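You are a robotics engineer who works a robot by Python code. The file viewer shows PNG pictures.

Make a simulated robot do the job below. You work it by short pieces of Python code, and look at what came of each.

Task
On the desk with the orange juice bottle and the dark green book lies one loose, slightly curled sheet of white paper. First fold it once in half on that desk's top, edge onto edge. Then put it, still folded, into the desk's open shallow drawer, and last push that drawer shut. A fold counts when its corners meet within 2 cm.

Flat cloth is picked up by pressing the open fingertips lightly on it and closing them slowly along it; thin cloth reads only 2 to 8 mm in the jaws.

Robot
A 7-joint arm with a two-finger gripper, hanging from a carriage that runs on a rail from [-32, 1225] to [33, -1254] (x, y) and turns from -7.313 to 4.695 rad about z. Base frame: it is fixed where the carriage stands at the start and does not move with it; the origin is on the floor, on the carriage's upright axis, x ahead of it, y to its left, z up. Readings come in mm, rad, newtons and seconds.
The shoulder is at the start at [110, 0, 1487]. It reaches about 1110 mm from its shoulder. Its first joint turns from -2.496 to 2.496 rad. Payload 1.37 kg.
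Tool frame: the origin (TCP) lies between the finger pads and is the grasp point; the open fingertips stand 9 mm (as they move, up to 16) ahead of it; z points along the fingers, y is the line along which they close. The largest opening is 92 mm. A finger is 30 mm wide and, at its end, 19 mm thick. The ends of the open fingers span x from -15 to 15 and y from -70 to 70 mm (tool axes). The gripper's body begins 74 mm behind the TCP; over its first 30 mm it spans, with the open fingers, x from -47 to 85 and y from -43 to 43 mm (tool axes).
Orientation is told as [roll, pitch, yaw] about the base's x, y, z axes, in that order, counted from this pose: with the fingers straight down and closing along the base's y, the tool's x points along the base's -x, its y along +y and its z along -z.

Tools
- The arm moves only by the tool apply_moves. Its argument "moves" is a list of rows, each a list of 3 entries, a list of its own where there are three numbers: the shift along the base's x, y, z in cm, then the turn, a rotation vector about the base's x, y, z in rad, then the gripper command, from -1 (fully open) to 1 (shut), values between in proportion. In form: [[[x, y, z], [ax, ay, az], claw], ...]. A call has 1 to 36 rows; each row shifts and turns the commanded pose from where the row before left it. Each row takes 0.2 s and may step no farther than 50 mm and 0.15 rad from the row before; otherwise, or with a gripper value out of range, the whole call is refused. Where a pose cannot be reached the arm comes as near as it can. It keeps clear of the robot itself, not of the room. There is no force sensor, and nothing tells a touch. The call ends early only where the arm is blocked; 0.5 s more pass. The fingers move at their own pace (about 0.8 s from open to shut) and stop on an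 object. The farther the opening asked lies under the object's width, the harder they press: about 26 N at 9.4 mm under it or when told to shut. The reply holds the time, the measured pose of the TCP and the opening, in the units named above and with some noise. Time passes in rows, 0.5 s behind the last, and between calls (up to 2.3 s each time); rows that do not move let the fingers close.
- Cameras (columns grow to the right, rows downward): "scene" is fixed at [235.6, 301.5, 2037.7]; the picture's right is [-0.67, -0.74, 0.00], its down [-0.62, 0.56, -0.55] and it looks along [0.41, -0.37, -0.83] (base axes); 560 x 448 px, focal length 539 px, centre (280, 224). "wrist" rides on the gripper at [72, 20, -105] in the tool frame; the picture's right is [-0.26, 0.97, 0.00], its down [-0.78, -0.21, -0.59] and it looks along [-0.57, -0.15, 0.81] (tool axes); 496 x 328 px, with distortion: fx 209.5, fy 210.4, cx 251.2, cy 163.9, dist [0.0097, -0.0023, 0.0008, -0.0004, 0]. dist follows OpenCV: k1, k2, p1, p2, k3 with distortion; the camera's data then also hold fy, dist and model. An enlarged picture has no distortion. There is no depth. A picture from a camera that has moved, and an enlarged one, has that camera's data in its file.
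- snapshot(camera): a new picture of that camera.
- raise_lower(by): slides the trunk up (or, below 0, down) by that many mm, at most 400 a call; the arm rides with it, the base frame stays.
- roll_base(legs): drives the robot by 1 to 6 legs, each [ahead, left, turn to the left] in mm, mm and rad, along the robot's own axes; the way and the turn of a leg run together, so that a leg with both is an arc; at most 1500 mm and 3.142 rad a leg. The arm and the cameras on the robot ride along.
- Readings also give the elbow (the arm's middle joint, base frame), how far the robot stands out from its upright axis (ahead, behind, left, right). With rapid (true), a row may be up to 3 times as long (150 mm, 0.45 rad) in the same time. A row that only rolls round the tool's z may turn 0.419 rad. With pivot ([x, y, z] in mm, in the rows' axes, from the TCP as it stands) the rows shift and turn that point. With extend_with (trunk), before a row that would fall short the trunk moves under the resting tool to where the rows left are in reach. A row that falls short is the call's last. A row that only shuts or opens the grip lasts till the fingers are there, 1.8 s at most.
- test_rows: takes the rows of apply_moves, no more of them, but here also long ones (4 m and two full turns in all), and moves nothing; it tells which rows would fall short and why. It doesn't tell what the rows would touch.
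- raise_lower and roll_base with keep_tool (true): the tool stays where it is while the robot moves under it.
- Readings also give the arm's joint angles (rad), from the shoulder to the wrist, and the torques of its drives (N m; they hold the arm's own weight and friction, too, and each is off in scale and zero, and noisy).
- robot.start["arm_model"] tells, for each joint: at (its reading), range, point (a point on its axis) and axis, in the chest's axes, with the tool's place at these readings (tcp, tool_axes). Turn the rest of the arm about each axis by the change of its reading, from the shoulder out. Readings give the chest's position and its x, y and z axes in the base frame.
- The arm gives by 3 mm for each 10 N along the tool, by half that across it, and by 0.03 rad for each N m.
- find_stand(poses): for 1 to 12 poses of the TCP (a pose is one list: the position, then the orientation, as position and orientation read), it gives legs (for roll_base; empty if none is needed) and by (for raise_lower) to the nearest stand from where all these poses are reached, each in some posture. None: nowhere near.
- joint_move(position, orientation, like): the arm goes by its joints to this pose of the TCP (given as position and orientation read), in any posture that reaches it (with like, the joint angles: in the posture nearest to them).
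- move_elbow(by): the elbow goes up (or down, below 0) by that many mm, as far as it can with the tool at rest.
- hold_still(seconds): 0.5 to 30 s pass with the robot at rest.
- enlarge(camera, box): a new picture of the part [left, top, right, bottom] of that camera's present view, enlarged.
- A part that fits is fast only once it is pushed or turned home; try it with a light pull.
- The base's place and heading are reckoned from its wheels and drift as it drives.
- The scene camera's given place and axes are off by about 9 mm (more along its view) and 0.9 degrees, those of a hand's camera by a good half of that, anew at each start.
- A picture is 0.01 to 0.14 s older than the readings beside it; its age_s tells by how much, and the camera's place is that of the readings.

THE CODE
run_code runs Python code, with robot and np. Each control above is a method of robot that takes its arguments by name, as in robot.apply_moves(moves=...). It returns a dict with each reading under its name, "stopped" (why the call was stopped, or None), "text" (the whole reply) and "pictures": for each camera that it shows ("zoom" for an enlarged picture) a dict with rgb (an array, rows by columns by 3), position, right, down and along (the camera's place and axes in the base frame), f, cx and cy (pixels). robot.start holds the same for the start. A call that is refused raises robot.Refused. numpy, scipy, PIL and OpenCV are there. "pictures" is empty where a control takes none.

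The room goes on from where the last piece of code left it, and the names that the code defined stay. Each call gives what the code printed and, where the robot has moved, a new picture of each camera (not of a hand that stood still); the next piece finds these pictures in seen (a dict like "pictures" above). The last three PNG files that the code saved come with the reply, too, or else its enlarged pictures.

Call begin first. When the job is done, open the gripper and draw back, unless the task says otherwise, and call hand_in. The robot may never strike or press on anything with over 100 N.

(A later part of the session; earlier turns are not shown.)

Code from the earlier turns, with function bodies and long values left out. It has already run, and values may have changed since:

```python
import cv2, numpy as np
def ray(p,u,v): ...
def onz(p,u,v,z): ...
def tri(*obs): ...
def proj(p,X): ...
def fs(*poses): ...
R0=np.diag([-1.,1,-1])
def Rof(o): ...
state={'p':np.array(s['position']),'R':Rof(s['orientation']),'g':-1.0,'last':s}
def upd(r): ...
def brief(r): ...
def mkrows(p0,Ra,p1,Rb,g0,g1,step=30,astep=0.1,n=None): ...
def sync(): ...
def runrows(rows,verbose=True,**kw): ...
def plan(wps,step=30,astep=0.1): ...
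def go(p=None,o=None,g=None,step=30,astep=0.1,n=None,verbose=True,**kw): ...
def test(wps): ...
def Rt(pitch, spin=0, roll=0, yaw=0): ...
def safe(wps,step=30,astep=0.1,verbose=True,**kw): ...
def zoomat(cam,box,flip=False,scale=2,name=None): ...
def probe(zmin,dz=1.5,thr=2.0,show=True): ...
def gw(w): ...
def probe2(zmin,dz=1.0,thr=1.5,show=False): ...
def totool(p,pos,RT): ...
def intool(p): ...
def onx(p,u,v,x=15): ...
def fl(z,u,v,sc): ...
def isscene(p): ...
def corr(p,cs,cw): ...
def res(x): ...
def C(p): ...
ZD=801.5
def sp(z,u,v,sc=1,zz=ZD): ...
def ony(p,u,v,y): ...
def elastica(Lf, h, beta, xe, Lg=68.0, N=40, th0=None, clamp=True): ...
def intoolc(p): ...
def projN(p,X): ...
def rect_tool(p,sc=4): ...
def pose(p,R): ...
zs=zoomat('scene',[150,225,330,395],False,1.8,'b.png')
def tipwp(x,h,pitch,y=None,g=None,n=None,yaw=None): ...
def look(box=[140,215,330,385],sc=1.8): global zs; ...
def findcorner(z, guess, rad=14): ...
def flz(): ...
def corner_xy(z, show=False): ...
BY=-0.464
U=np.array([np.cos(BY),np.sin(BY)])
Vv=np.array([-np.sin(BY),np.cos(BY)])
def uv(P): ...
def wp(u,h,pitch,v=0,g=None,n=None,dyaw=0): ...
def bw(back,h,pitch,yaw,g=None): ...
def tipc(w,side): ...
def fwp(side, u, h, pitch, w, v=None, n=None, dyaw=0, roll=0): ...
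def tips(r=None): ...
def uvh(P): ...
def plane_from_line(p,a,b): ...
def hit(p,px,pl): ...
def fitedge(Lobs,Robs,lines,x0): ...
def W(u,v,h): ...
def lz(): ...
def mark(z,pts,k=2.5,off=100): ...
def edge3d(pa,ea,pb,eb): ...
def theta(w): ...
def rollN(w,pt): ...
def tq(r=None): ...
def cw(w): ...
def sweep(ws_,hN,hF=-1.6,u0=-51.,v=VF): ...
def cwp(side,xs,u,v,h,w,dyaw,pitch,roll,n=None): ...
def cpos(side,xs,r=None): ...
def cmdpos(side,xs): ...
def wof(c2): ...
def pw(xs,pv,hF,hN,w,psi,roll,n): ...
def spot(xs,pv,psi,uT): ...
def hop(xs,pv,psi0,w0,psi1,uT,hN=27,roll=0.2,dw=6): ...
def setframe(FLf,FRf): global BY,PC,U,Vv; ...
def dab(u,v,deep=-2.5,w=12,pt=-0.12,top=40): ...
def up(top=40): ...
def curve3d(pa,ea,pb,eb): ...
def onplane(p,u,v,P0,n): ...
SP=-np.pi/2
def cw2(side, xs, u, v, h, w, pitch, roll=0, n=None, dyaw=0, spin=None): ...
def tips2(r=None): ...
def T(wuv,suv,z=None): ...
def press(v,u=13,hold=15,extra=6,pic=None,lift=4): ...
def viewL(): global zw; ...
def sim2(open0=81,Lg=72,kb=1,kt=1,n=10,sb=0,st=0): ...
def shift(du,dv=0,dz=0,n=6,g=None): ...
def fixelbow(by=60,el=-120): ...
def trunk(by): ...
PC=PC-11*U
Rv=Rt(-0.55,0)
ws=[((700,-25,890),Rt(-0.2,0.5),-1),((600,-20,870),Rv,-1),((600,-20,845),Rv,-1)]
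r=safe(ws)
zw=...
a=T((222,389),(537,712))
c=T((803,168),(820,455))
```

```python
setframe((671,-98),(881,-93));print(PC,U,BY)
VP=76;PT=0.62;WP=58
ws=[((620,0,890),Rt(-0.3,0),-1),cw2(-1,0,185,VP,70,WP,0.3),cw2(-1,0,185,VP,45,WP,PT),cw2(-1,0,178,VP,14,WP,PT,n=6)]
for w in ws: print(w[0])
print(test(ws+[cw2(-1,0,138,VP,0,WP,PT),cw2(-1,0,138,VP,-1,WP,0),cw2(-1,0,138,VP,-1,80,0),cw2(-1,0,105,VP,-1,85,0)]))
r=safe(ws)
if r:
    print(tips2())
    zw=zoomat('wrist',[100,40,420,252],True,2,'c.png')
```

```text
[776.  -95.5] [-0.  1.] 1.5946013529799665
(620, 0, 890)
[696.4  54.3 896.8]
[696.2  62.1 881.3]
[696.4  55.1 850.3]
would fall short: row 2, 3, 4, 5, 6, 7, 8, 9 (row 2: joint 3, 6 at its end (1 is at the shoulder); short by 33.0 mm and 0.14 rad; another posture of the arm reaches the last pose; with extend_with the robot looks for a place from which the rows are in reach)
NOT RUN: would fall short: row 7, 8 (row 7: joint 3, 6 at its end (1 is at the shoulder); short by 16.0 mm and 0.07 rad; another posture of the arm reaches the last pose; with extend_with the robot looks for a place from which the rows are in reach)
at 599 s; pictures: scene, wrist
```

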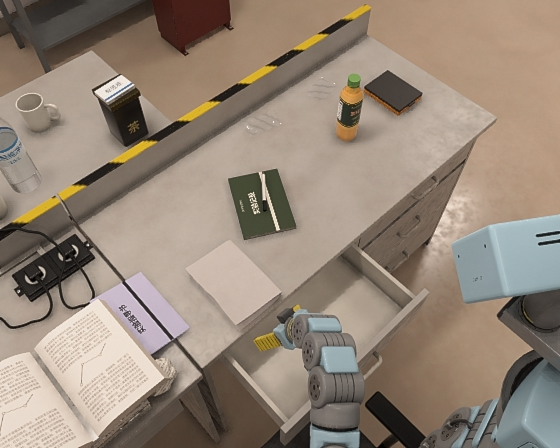

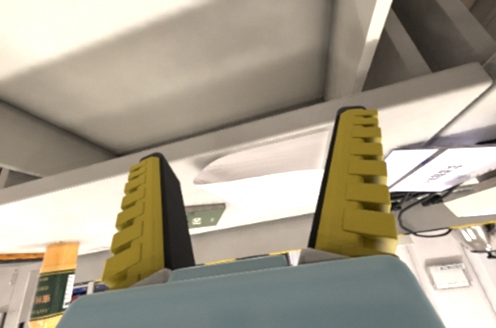

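```python
P_=[cw2(-1,0,185,VP,45,WP,PT),cw2(-1,0,138,VP,0,WP,PT),cw2(-1,0,138,VP,-1,WP,0),cw2(-1,0,105,VP,-1,85,0),cw2(-1,0,138,VP,-1,WP,0.3)]
print(fs(*[pose(w[0],w[1]) for w in P_]))
for j in robot.start['arm_model']['joints'] if 'joints' in robot.start['arm_model'] else []: print(j)
print(robot.start['arm_model'].keys() if hasattr(robot.start['arm_model'],'keys') else robot.start['arm_model'])
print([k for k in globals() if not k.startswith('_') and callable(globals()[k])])
```

```text
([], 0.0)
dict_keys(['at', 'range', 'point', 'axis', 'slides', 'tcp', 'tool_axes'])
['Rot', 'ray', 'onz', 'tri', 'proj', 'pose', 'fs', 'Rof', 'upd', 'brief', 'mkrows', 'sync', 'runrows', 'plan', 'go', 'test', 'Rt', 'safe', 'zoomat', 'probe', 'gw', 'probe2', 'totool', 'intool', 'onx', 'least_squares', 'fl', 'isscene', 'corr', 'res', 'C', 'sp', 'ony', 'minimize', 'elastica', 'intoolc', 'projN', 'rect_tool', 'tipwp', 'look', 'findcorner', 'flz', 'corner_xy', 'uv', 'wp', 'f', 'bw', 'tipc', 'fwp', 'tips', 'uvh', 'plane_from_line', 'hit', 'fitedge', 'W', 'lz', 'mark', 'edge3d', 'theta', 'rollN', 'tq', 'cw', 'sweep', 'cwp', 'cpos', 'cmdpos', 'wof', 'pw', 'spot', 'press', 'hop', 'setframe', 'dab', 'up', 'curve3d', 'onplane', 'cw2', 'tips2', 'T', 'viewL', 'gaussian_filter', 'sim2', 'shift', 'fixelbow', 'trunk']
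at 599 s; pictures: scene, wrist
```

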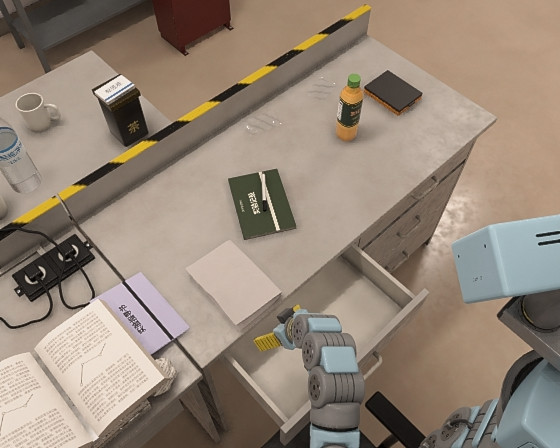

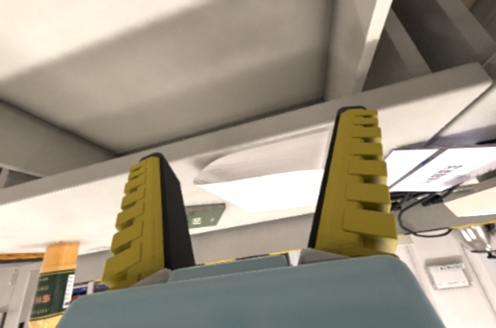

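```python
am=robot.start['arm_model']
for k,v in am.items(): print(k,v)
print(state['last']['text'])
```

```text
at [-0.10996, 0.20438, 0.61139, 0.31922, 1.05697, -0.68661, -0.20403]
range [[-2.46091, 2.46091], [-0.41888, 0.64577], [-0.62832, 0.62832], [-0.29671, 0.64577], [-2.86234, 2.86234], [-0.68068, 0.68068], [-3.00197, 3.00197]]
point [[110.0, 0.0, 85.0], [150.7, 4.5, -129.3], [225.9, -26.6, -230.7], [389.3, -223.1, -226.3], [448.3, -235.3, -194.3], [608.7, -268.5, -231.8], [608.7, -268.5, -291.8]]
axis [[0.0, 0.0, -1.0], [0.3294, -2.9819, 0.0], [-1.6259, -0.1796, -1.1508], [-2.0006, -1.5938, 3.0753], [0.8645, -0.1787, 0.4698], [-0.6075, -2.9379, 0.0001], [-0.0001, 0.0, -1.0]]
slides [False, False, False, False, False, False, False]
tcp [608.7, -268.5, -444.7]
tool_axes [[-1.0, 0.0, 0.0001], [0.0, 1.0, 0.0], [-0.0001, 0.0, -1.0]]
time: 599.2
position: [599.9, -16.2, 844.7]
orientation: [0.006, -0.55, -0.005]
width: 91.7
joint angles: [-0.229, 0.082, -0.585, 0.632, -1.173, -0.541, -0.67]
joint torques: [0.5, 10.16, -0.78, 0.9, 0.94, 0.75, -0.01]
elbow: [298.2, 120.0, 1008.0]
joints allow a turn about the tool's z of: [3.665, -2.443]
trunk travel left (down, up): [-184.0, 397.0]
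robot x, y, heading: [3.2, -71.4, -0.0]
stands out: [617.0, 140.0, 279.0, 120.0]
chest position: [1.2, -73.8, 1268.0]
chest axes: [[1.0, 0.0012, -0.0001], [-0.0012, 1.0, -0.0001], [0.0001, 0.0001, 1.0]]
at 599 s; pictures: none, as the robot has not moved
```

```python
r=safe([((650,0,900),Rt(-0.3,0),-1)])
trunk(130)
ws=[cw2(-1,0,185,VP,70,WP,0.3),cw2(-1,0,185,VP,45,WP,PT),cw2(-1,0,178,VP,14,WP,PT,n=6)]
print(test(ws+[cw2(-1,0,138,VP,0,WP,PT),cw2(-1,0,138,VP,-1,WP,0),cw2(-1,0,138,VP,-1,80,0),cw2(-1,0,105,VP,-1,85,0)]))
```

```text
t 600.3 pos [647.8, 2.3, 900.8] ori [0.0, -0.301, -0.009] w 91.7 stop None
   q [-0.033, 0.192, -0.511, 0.522, -1.232, -0.691, -0.469] tau [1.32, 12.42, -2.89, 0.52, 0.54, 0.63, 0.06] elbow [394.7, 108.4, 1049.7] trunk [-184.0, 397.0]
t 602.9 pos [648.7, 3.8, 900.4] ori [0.004, -0.302, -0.006] w 91.7 stop None
   q [0.161, 0.098, -0.559, 0.461, -1.084, -0.565, -0.382] tau [0.15, 10.71, -5.49, 2.54, 0.27, 0.4, -0.01] elbow [363.6, 92.2, 1110.7] trunk [-314.0, 267.0]
every row is in reach
at 603 s; pictures: scene, wrist
```

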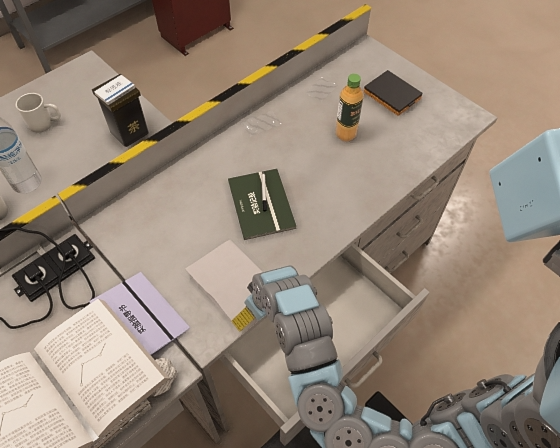

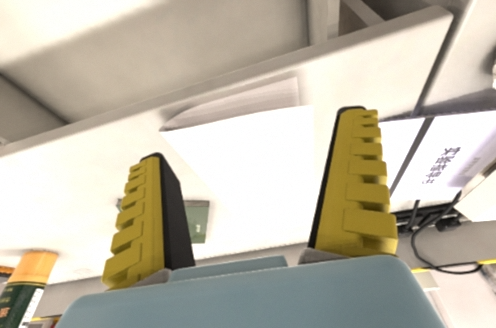

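```python
zq=zoomat('wrist',[150,50,330,169],True,2,'d.png')
r=safe(ws)
if r:
    print(tips2())
    zw=zoomat('wrist',[100,40,420,252],True,2,'c.png')
```

```text
t 606.4 pos [696.4, 53.2, 850.2] ori [-0.623, 0.005, 0.029] w 58.9 stop None
   q [-0.012, 0.351, -0.309, 0.084, -0.822, -0.604, 0.529] tau [1.16, 14.91, -3.59, 4.4, -1.6, -0.22, -0.03] elbow [498.6, 107.6, 1135.6] trunk [-314.0, 267.0]
[array([115. ,  75.8,  57.7]), array([176.1,  76.3,  13.8])]
at 606 s; pictures: scene, wrist, d.png, c.png
```

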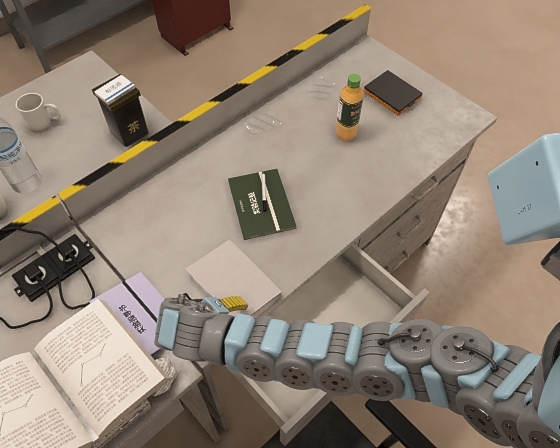

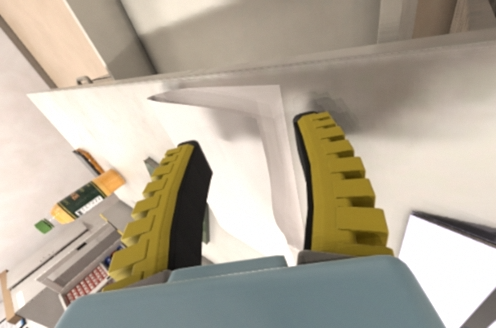

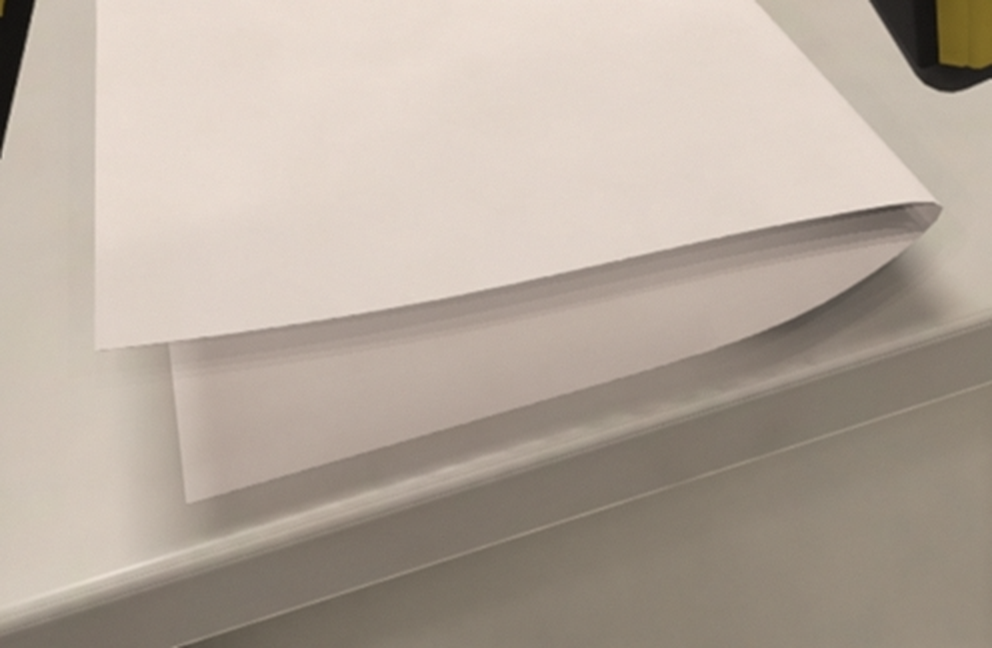

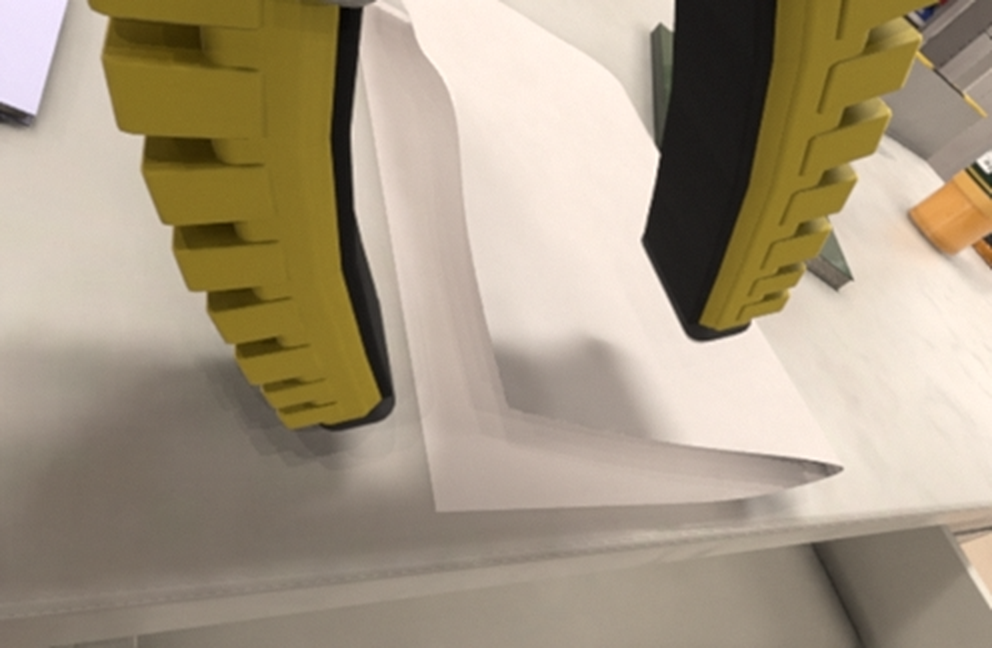

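```python
X=T((95,351),(511,671),zq);print('flap corner',X,uvh(X[0]))
X=T((188,503),(537,712),zq);print('lower corner',X,uvh(X[0]))
print('flap corner2',uvh(tri((C(zq),*fl(zq,95,351,2)),(C(zw),*fl(zw,507,406,2)))[0]))
Z=C(zw);nV=np.r_[Vv,0];P0=W(0,76+15,0)
for nm,pts in (('inner',[(388,415),(392,400),(372,335),(352,265),(348,130),(355,20)]),('outer',[(325,428),(290,430),(277,405),(262,382),(237,345),(208,300),(175,240)]),('Qtip',[(690,335),(705,340),(748,328),(785,305)])):
    print(nm,[tuple(np.round(uvh(onplane(Z,*fl(zw,u,v,2),P0,nV))[[0,2]],1).tolist()) for u,v in pts])
P0=W(155,0,0);nU=np.r_[U,0]
print('flap edge',[tuple(np.round(uvh(onplane(Z,*fl(zw,u,v,2),P0,nU))[[1,2]],1).tolist()) for u,v in [(507,406),(490,340),(475,280),(465,220),(460,160),(455,110),(440,75),(420,45),(408,5)]])
```

```text
flap corner (array([674. ,  56.6, 840.2]), [0.8, 0.8]) [154.5  98.3  38.7]
lower corner (array([669.8,  51.1, 801.7]), [0.5, 0.5]) [149.1 102.7   0.2]
flap corner2 [155.4  96.9  36.9]
inner [(170.8, 21.5), (172.8, 27.1), (185.6, 46.1), (195.4, 60.9), (204.9, 81.4), (209.3, 93.2)]
outer [(180.7, 15.5), (186.7, 14.3), (192.0, 23.0), (196.8, 30.0), (203.4, 39.6), (209.8, 49.1), (216.0, 59.3)]
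Qtip [(123.8, 59.7), (118.2, 59.0), (111.1, 65.1), (109.7, 73.8)]
flap edge [(96.3, 36.9), (82.0, 37.1), (67.2, 37.4), (51.8, 39.3), (36.3, 43.2), (21.8, 46.4), (5.9, 44.9), (-13.3, 40.6), (-34.3, 40.2)]
at 606 s; pictures: none, as the robot has not moved
```

```python
r=state['last'];Mt=Rof(r['orientation']).as_matrix()@R0;pt=np.array(r['position'])
def tl(box,pts):
    z=zoomat('wrist',box,True,2,None);Z=C(z);o=[]
    for u,v in pts:
        X=onplane(Z,*fl(z,u,v,2),pt+Mt@[15,0,0],Mt@[1,0,0]);o.append(np.round((Mt.T@(X-pt))[1:],1))
    return np.array(o)
print('92',tl([100,50,420,262],[(135,465),(172,472),(190,477),(240,472),(257,457),(290,300),(130,410),(118,350)]).tolist())
print('58',tl([100,40,420,252],[(290,430),(325,428),(340,430),(378,420),(392,400),(352,265),(262,382),(237,345)]).tolist())
print('40',tl([130,70,370,228],[(252,463),(300,460),(318,464),(370,450),(386,425),(300,270),(210,420),(165,370)]).tolist())
```

```text
92 [[70.3, -5.4], [66.8, -0.2], [65.3, 3.2], [57.9, 5.8], [53.7, 1.8], [36.8, -38.0], [63.7, -21.3], [58.7, -35.2]]
58 [[49.3, 6.1], [43.8, 8.7], [41.6, 11.0], [34.4, 10.7], [30.7, 4.1], [29.3, -36.3], [48.3, -12.4], [48.2, -23.9]]
40 [[39.8, 6.7], [33.8, 9.3], [31.7, 12.0], [24.1, 11.6], [21.2, 5.1], [26.2, -33.1], [41.8, -7.4], [43.3, -20.5]]
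at 606 s; pictures: 879_zoom.png, 880_zoom.png, 881_zoom.png
```

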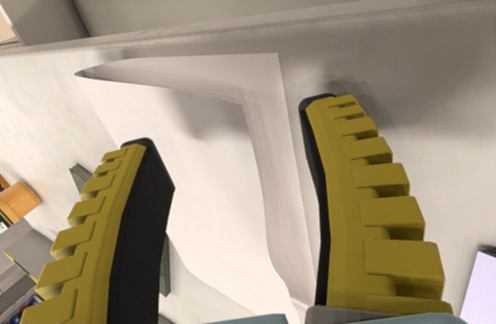

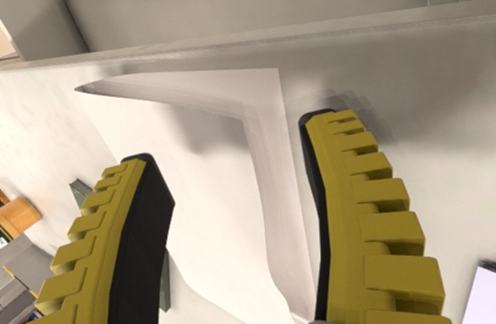

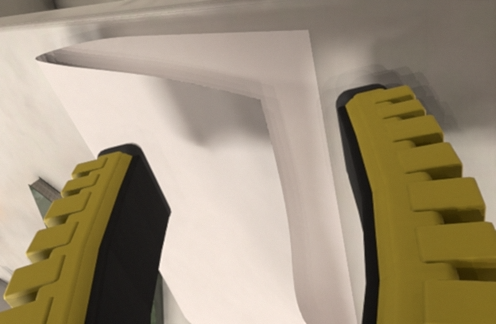

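```python
FW=[25,40,58,72,92];FY=[20.3,28,37.5,46.5,61];FZ=[8.6,9.3,8.6,6.8,2.3];FA=np.radians([-15.5,-7.5,2,10.5,23])
POLY=np.array([(12.7,0.5),(4.7,5.7),(-2.7,5.7),(-6.5,1)])
def fc(w,sd): return np.array([0,sd*np.interp(w,FW,FY),np.interp(w,FW,FZ)])
def phi(pitch,w,sd): return sd*pitch-np.interp(w,FW,FA)
def hc(pitch,w,sd):
    f=phi(pitch,w,sd);return float(np.max(POLY[:,0]*np.sin(f)+POLY[:,1]*np.cos(f)))
def fin(sd,u,v,h,pitch,w,n=None,dyaw=0):
    # sd=+1: finger P (open-edge side), -1: finger Q (fold side); h = height of its lowest point
    R=Rt(pitch,SP,yaw=BY+dyaw);off=R.as_matrix()@R0@fc(w,sd)
    return (W(u,v,h+hc(pitch,w,sd))-off,R,gw(w),n)
def where(r=None):
    r=r or state['last'];Rm=Rof(r['orientation']);M=Rm.as_matrix()@R0;w=r['width']-0.7
    pitch=float(np.arcsin(-(M@[0,1,0])[2]));o={}
    for nm,sd in (('P',1),('Q',-1)):
        c=uvh(np.array(r['position'])+M@fc(w,sd));c[2]-=hc(pitch,w,sd);o[nm]=np.round(c,1).tolist()
    o['pitch']=round(pitch,3);o['w']=r['width'];o['tau']=r['joint torques'][1:6]
    return o
print(where())
ws=[fin(1,180,VP,16,0.85,45),fin(1,172,VP,5,0.85,45,3),fin(1,152,VP,4,0.85,45,5)]
print(test(ws+[fin(1,134,VP,-2,0.85,45),fin(1,128,VP,-2,0.55,92),fin(1,124,VP,-2,0,92)]))
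r=safe(ws)
if r:
    print(where())
    zw=zoomat('wrist',[100,40,420,252],True,2,'c.png')
```

```text
{'P': [176.1, 76.3, 12.3], 'Q': [115.0, 75.8, 57.5], 'pitch': 0.623, 'w': 58.9, 'tau': [14.91, -3.59, 4.4, -1.6, -0.22]}
would fall short: row 1, 2, 3, 4, 5, 6, 7, 8, 9, 10 (row 1: the arm can't take that pose from this posture; short by 6.0 mm and 0.087 rad; another posture of the arm reaches the last pose; with extend_with the robot looks for a place from which the rows are in reach)
NOT RUN: would fall short: row 3 (row 3: the arm can't take that pose from this posture; short by 6.0 mm and 0.07 rad; the last pose is in reach with the trunk moved by -50.0 mm; with extend_with the robot looks for a place from which the rows are in reach)
at 606 s; pictures: scene, wrist
```

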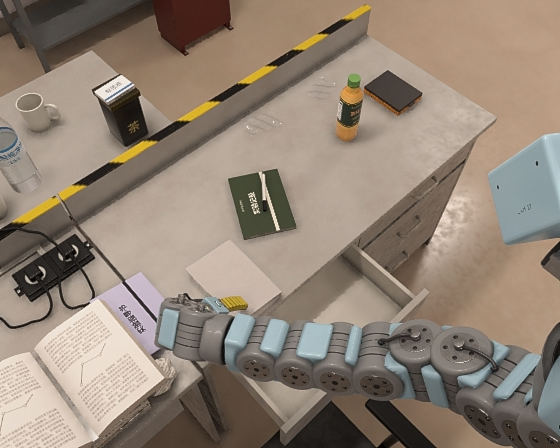

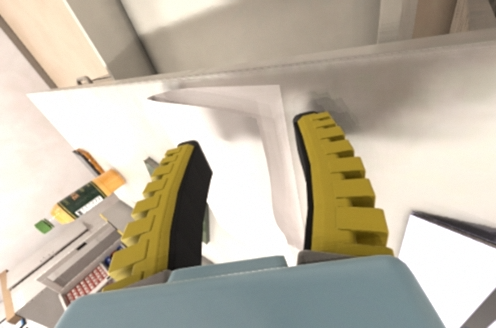

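```python
r=safe([fin(1,182,VP,30,0.62,58)],verbose=False)
trunk(-70)
print(test(ws+[fin(1,134,VP,-2,0.85,45),fin(1,128,VP,-2,0.55,92),fin(1,124,VP,-2,0,92)]))
```

```text
t 608.7 pos [699.1, 58.0, 868.4] ori [-0.622, 0.004, 0.029] w 58.9 stop None
   q [0.124, 0.347, -0.438, 0.134, -0.979, -0.679, 0.394] tau [0.13, 12.65, -4.96, 4.63, -1.59, -0.27, 0.04] elbow [487.5, 112.3, 1098.9] trunk [-240.0, 341.0]
every row is in reach
at 609 s; pictures: scene, wrist
```

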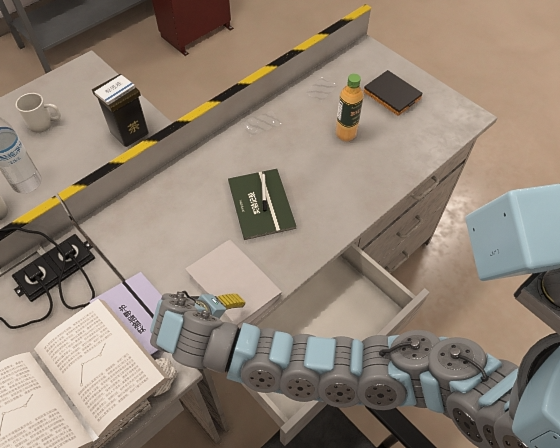

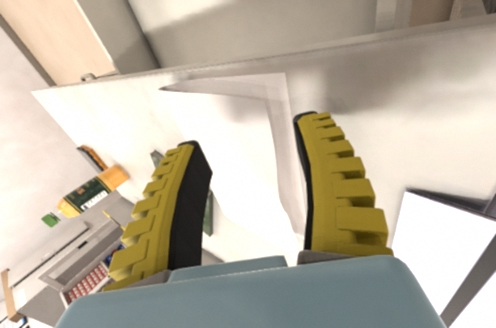

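```python
ws=[fin(1,180,VP,18,0.85,45,5),fin(1,172,VP,6,0.85,45,3),fin(1,152,VP,5,0.85,45,5)]
r=safe(ws)
if r:
    print(where())
    zw=zoomat('wrist',[100,40,420,252],True,2,'c.png')
```

```text
t 611.8 pos [695.0, 42.7, 845.9] ori [-0.848, -0.001, 0.023] w 46.1 stop None
   q [-0.213, 0.508, -0.223, -0.119, -0.667, -0.546, 0.806] tau [0.7, 15.87, 0.13, 3.25, -1.57, -0.53, -0.04] elbow [536.5, 148.3, 1157.9] trunk [-240.0, 341.0]
{'P': [153.7, 77.6, 4.8], 'Q': [112.9, 77.7, 55.5], 'pitch': 0.848, 'w': 46.1, 'tau': [15.87, 0.13, 3.25, -1.57, -0.53]}
at 612 s; pictures: scene, wrist, c.png
```

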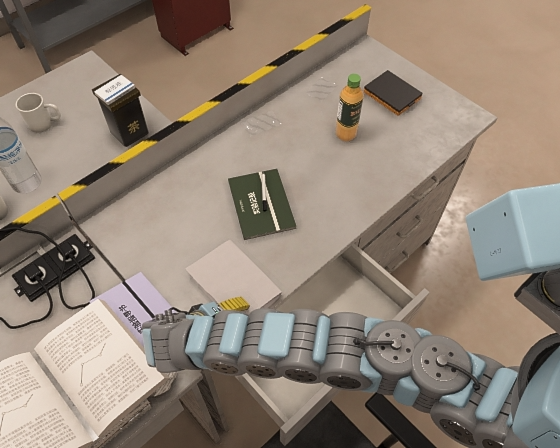

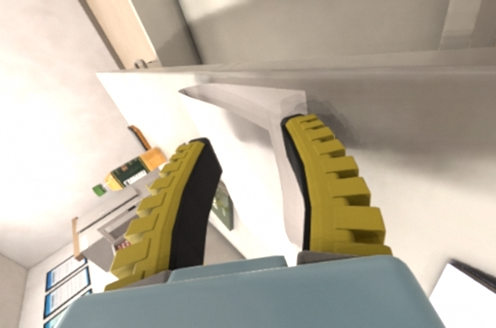

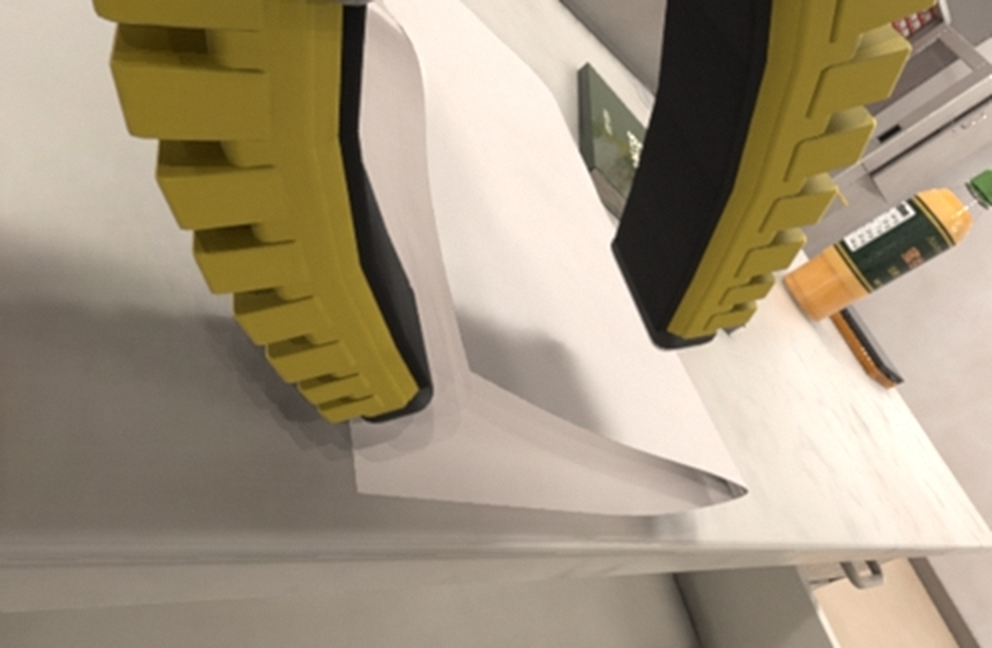

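```python
print(test([fin(1,132,VP,-2,0.85,45),fin(1,128,VP,-2,0.55,92),fin(1,124,VP,-2,0,92)]))
r=safe([fin(1,132,VP,4,0.85,45,6)])
if r:
    print(where())
    zw=zoomat('wrist',[100,40,420,252],True,2,'c.png')
    lg=probe2(state['p'][2]-8,thr=0.9,show=True);print(where())
    zw=zoomat('wrist',[100,40,420,252],True,2,'d.png')
```

```text
every row is in reach
t 613.4 pos [698.0, 21.3, 844.2] ori [-0.848, -0.001, 0.023] w 46.1 stop None
   q [-0.194, 0.524, -0.222, -0.148, -0.66, -0.52, 0.829] tau [0.53, 16.08, -0.18, 2.73, -1.57, -0.45, -0.03] elbow [541.3, 142.5, 1170.7] trunk [-240.0, 341.0]
{'P': [132.2, 75.2, 3.1], 'Q': [91.4, 75.2, 53.8], 'pitch': 0.848, 'w': 46.1, 'tau': [16.08, -0.18, 2.73, -1.57, -0.45]}
[844.  844.3  15.7   3.5   0. ] 46.1
[843.  841.3  15.4   3.5   0.1] 46.1
[842.  839.8  15.9   3.6  -0.1] 46.1
[841.  840.9  15.4   3.1   0.1] 46.1
[840.  838.8  16.4   4.3  -0.1] 46.1
[839.  839.1  14.8   2.9  -0.4] 46.1
[838.  838.8  12.4   2.9   0.2] 45.4
{'P': [132.3, 77.6, -2.1], 'Q': [91.8, 77.8, 48.1], 'pitch': 0.846, 'w': 45.4, 'tau': [12.44, 0.2, 2.9, -1.1, 0.79]}
at 617 s; pictures: scene, wrist, c.png, d.png
```

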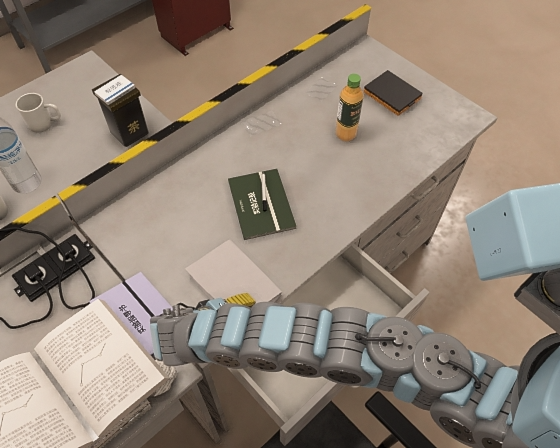

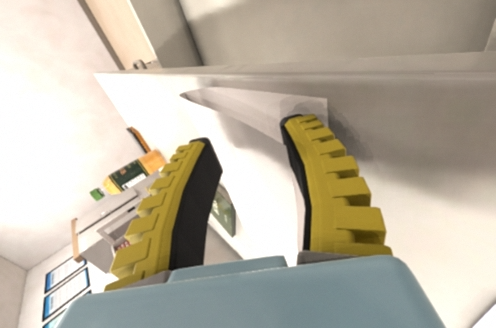

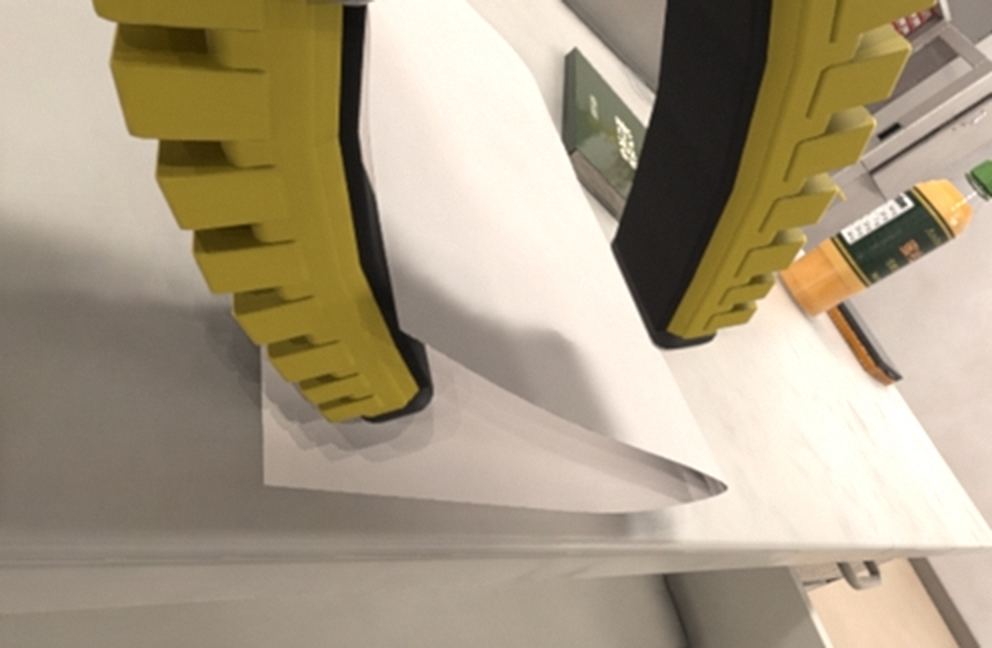

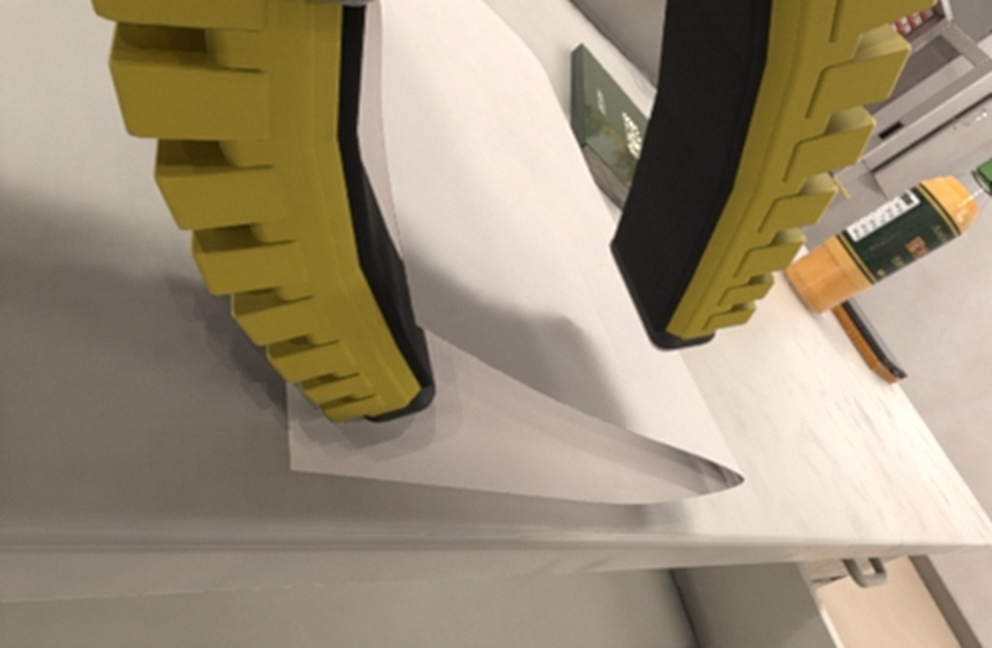

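```python
pv={'u':132.,'pitch':0.85,'w':45.}
def pivot(p1,w1,n,h=-3.3,run=True,v=None):
    u,p0,w0=pv['u'],pv['pitch'],pv['w'];ws=[];f0=phi(p0,w0,1)
    for k in range(1,n+1):
        p=p0+(p1-p0)*k/n;w=w0+(w1-w0)*k/n;f=phi(p,w,1);u+=(f-f0)*hc(p,w,1);f0=f
        ws.append(fin(1,u,VP if v is None else v,h,p,w,1))
    r=safe(ws,verbose=False)
    if r: pv.update(u=u,pitch=p1,w=w1);print(where(),r['joint angles'])
    return r
r=pivot(0.75,60,4)
if r: r=pivot(0.66,75,4)
zw=zoomat('wrist',[100,40,420,252],True,2,'c.png')
```

```text
{'P': [130.0, 76.0, -1.9], 'Q': [73.5, 76.3, 53.2], 'pitch': 0.748, 'w': 60.4, 'tau': [11.98, 0.78, 1.21, -1.05, 0.05]} [-0.175, 0.56, -0.215, -0.199, -0.578, -0.456, 0.84]
{'P': [130.0, 75.4, -0.3], 'Q': [53.2, 75.5, 60.2], 'pitch': 0.656, 'w': 75.4, 'tau': [6.97, 0.72, 0.13, -0.32, -0.24]} [-0.056, 0.588, -0.281, -0.23, -0.468, -0.412, 0.819]
at 620 s; pictures: scene, wrist, c.png
```

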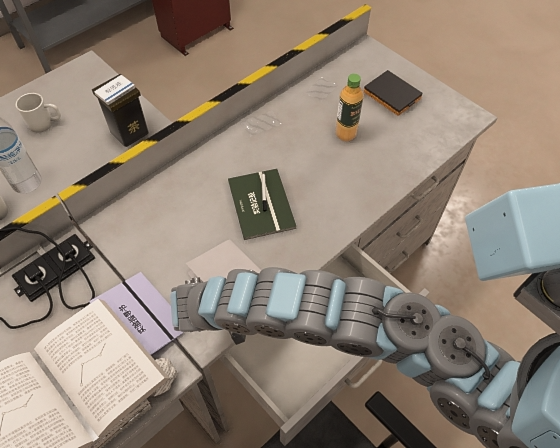

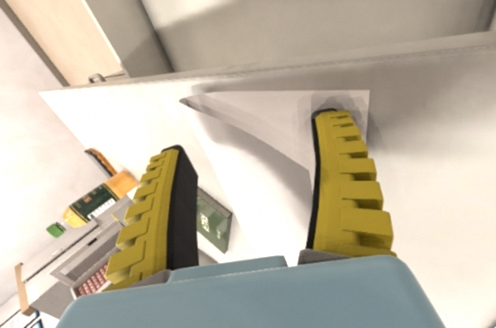

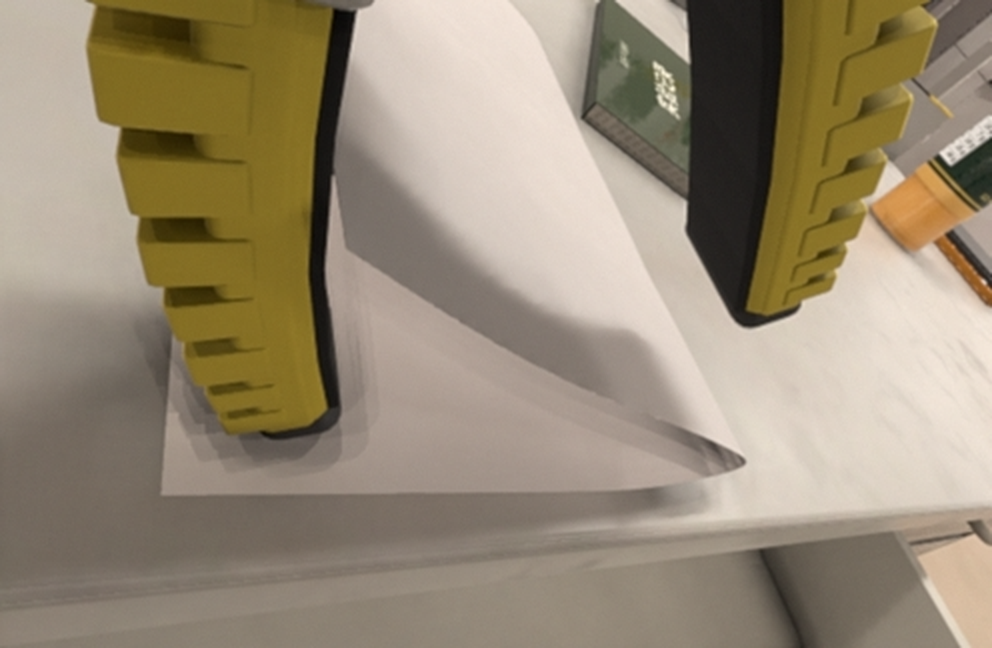

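```python
r=pivot(0.6,70,1,h=-2.3)
if r: r=pivot(0.3,70,6,h=-2.0)
zw=zoomat('wrist',[100,40,420,252],True,2,'c.png')
```

```text
{'P': [129.0, 76.0, -1.2], 'Q': [54.7, 76.5, 50.7], 'pitch': 0.599, 'w': 70.4, 'tau': [9.0, 0.76, 1.43, -0.47, 0.62]} [-0.019, 0.595, -0.298, -0.236, -0.414, -0.391, 0.798]
{'P': [127.8, 75.6, 1.2], 'Q': [41.2, 76.0, 27.5], 'pitch': 0.295, 'w': 70.8, 'tau': [3.33, 1.73, -3.97, -0.17, -0.68]} [0.208, 0.635, -0.4, -0.276, -0.019, -0.288, 0.538]
at 623 s; pictures: scene, wrist, c.png
```

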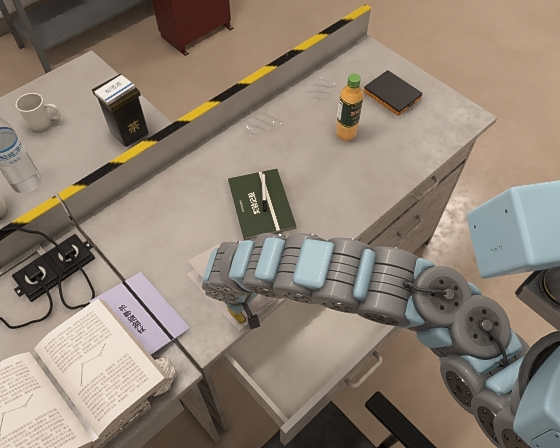

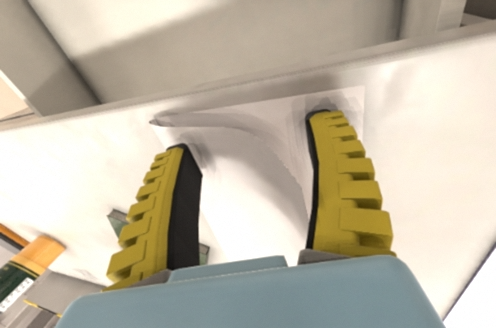

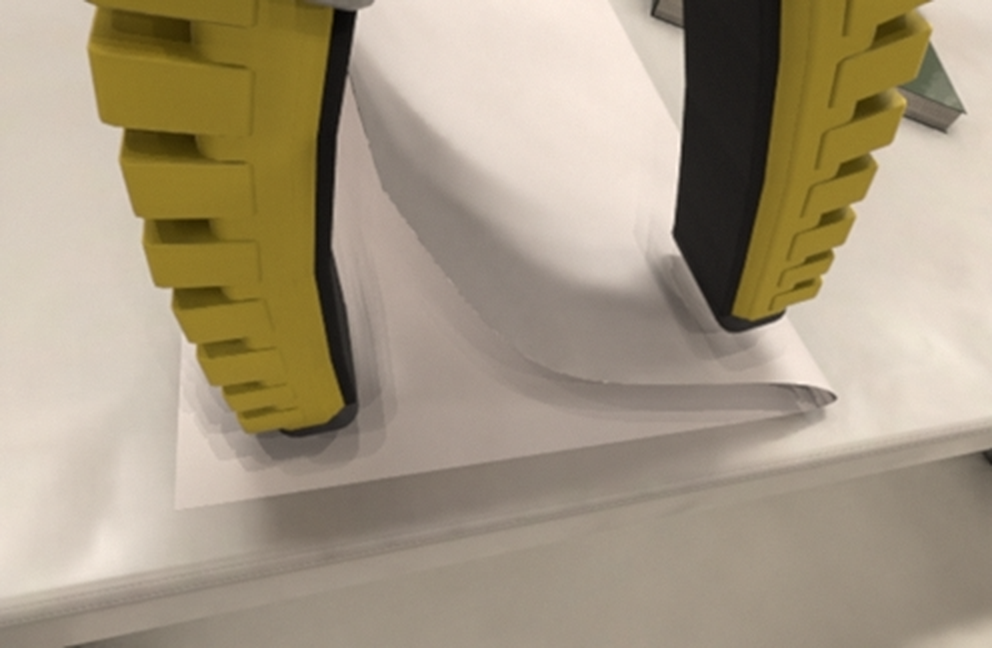

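```python
def prof(z,pts,v=101,sc=2):
    Z=C(z);Q=np.array([uvh(onplane(Z,*fl(z,a,b,sc),W(0,v,0),np.r_[Vv,0]))[[0,2]] for a,b in pts])
    d=np.diff(Q,axis=0);L=np.r_[0,np.cumsum(np.hypot(*d.T))]
    for i in range(len(Q)): print(np.round(Q[i],1),round(L[i],1),'' if i==0 else round(np.degrees(np.arctan2(d[i-1,1],d[i-1,0]))))
prof(zw,[(836,398),(815,386),(770,383),(690,384),(610,382),(565,374),(530,360),(500,334),(470,300),(425,248),(385,190)])
print(uvh(onz(C(zw),*fl(zw,175,510,2),ZD)))
print(test([fin(1,126,VP,-1,0.15,70),fin(1,125,VP,-1,0,70),fin(1,124,VP,-1,0,86)]))
print(state['last']['text'])
```

```text
[6.2 8. ] 0.0 
[20.  16.6] 16.3 32
[36.4 21.1] 33.3 15
[59.1 25.1] 56.3 10
[78.7 29.7] 76.5 13
[89.2 34.3] 88.0 24
[97.3 40. ] 97.8 35
[104.4  48. ] 108.6 49
[110.8  56.6] 119.2 53
[118.4  66.9] 132.0 54
[123.9  75.7] 142.4 58
[149.2 100.9   0. ]
every row is in reach
time: 622.6
position: [698.2, -10.8, 828.9]
orientation: [-0.295, 0.002, 0.018]
width: 70.8
joint angles: [0.208, 0.635, -0.4, -0.276, -0.019, -0.288, 0.538]
joint torques: [0.67, 3.33, 1.73, -3.97, -0.17, -0.68, -0.01]
elbow: [562.8, 31.9, 1252.3]
joints allow a turn about the tool's z of: [2.443, -3.491]
trunk travel left (down, up): [-240.0, 341.0]
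robot x, y, heading: [3.2, -71.4, -0.0]
stands out: [761.0, 139.0, 200.0, 120.0]
chest position: [2.2, -75.3, 1327.5]
chest axes: [[1.0, 0.0012, 0.0007], [-0.0012, 1.0, 0.0002], [-0.0007, -0.0002, 1.0]]
at 623 s; pictures: scene, wrist
```

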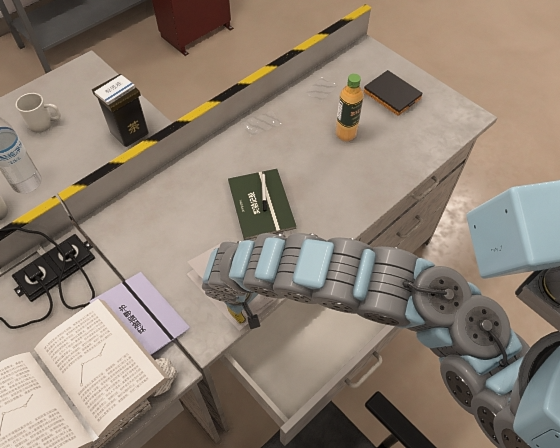

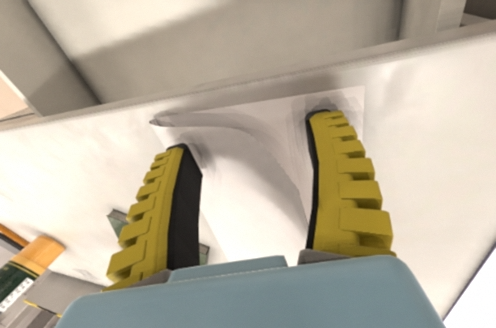

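```python
r=pivot(0.14,70,4,h=-0.8)
zw=zoomat('wrist',[100,40,420,252],True,2,'c.png')
if r: r=pivot(0.03,70,4,h=-0.8)
zw=zoomat('wrist',[100,40,420,252],True,2,'d.png')
```

```text
{'P': [125.9, 77.4, 0.0], 'Q': [36.2, 77.5, 11.4], 'pitch': 0.131, 'w': 70.8, 'tau': [6.06, 2.47, -1.43, -0.13, 0.0]} [0.433, 0.646, -0.515, -0.257, 0.276, -0.278, 0.34]
{'P': [124.8, 76.9, 0.9], 'Q': [33.6, 77.1, 3.0], 'pitch': 0.024, 'w': 71.3, 'tau': [5.11, 2.01, -3.99, -0.33, -1.01]} [0.627, 0.628, -0.59, -0.215, 0.349, -0.293, 0.286]
at 626 s; pictures: scene, wrist, c.png, d.png
```

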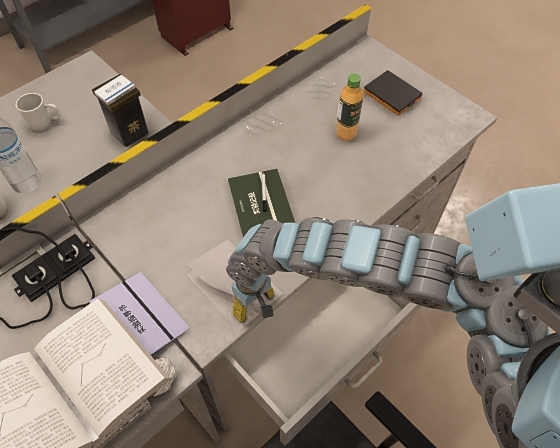

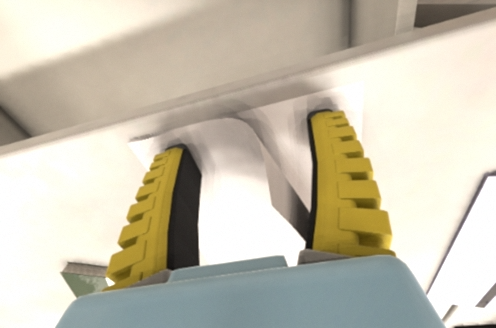

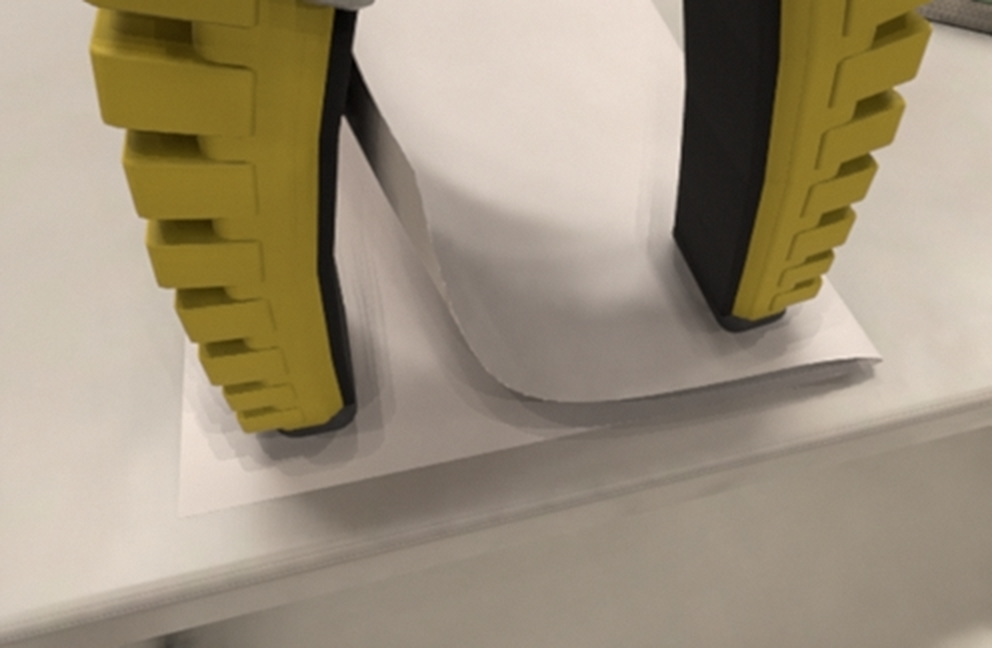

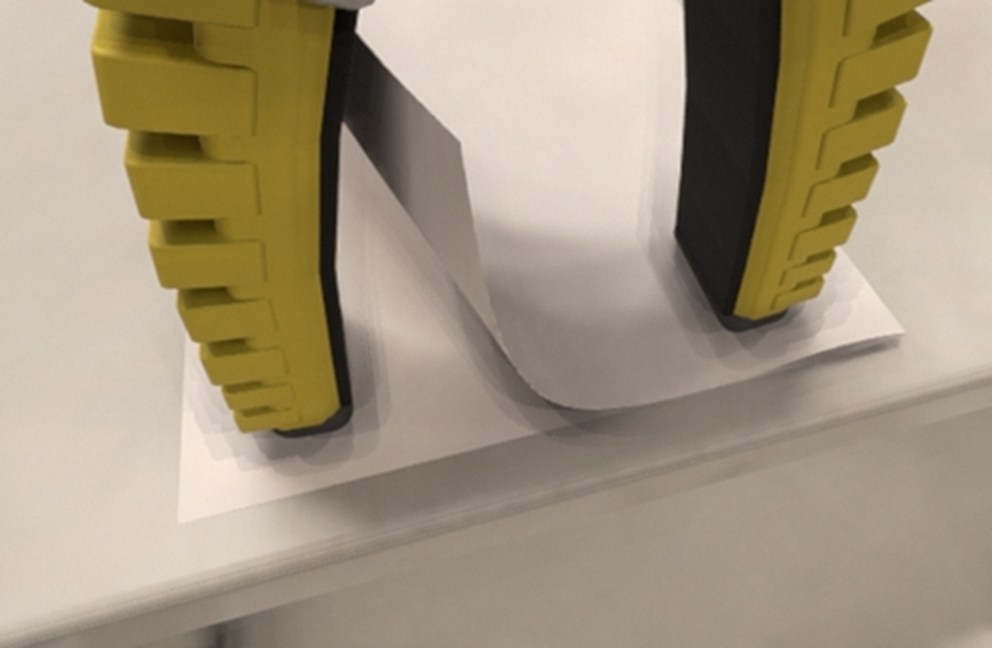

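```python
prof(zw,[(904,335),(860,338),(810,351),(740,375),(680,395),(630,407),(590,410),(560,404),(535,390),(515,364),(497,325),(482,270),(470,205),(460,140)],v=102)
zq=zoomat('wrist',[180,110,340,216],True,2,'c.png')
look([190,250,300,350])
```

```text
[7.5 7.1] 0.0 
[19.7 11. ] 12.8 18
[30.6 10.7] 23.7 -2
[44.4  7.4] 37.9 -13
[56.4  4.9] 50.2 -12
[66.7  5.1] 60.5 1
[75.2  8.3] 69.6 21
[81.4 14.2] 78.1 43
[86.2 22.1] 87.4 58
[89.7 32.6] 98.4 71
[92.4 44.7] 110.8 78
[94.1 57.6] 123.8 82
[95.1 69.1] 135.4 85
[95.6 78. ] 144.3 86
at 626 s; pictures: c.png, b.png
```

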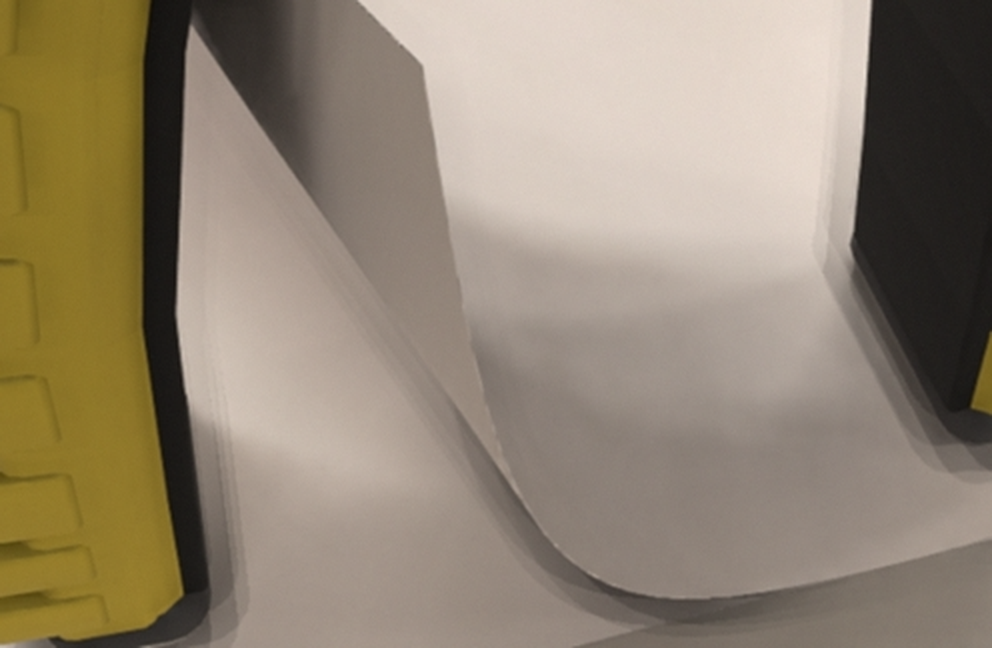

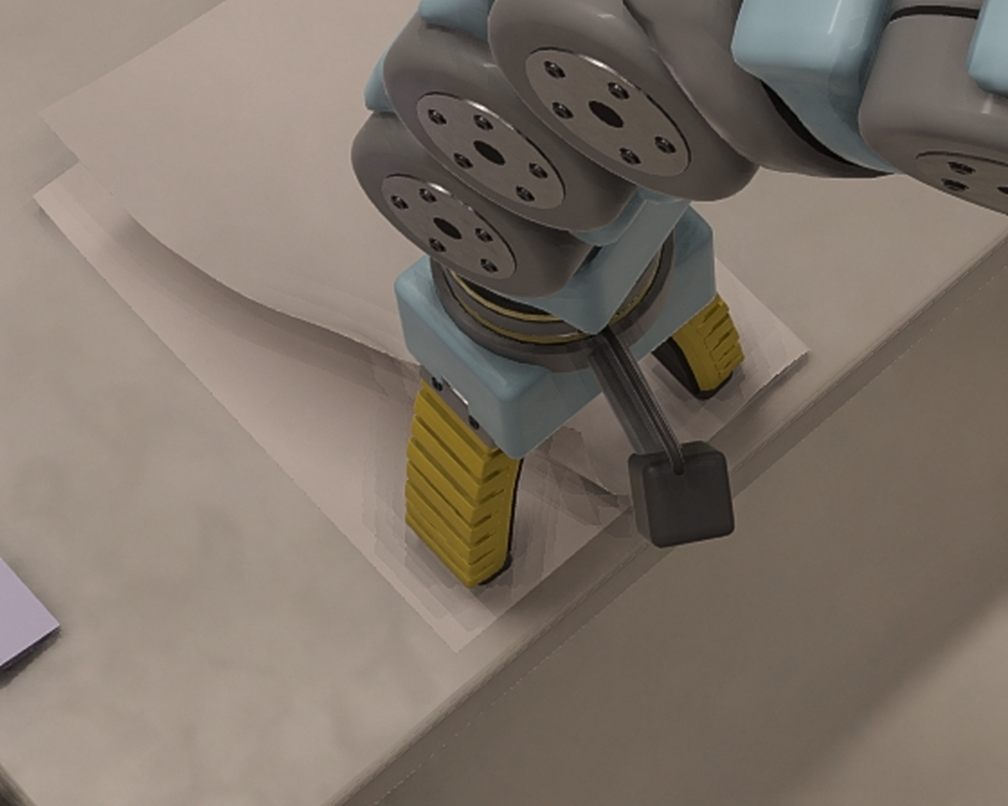

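```python
r=pivot(0.008,70,2,h=0.0)
if r: r=pivot(0.008,79,2,h=0.0)
zw=zoomat('wrist',[100,40,420,252],True,2,'c.png')
```

```text
{'P': [124.8, 76.8, 1.9], 'Q': [33.6, 76.9, 2.2], 'pitch': 0.003, 'w': 71.3, 'tau': [6.53, 2.41, -1.56, -0.16, -0.54]} [0.642, 0.623, -0.588, -0.209, 0.354, -0.297, 0.265]
{'P': [126.2, 77.9, 1.6], 'Q': [22.6, 78.0, 1.7], 'pitch': 0.001, 'w': 80.0, 'tau': [6.04, 3.1, -1.98, -0.35, 0.0]} [0.653, 0.623, -0.586, -0.209, 0.356, -0.295, 0.253]
at 628 s; pictures: scene, wrist, c.png
```

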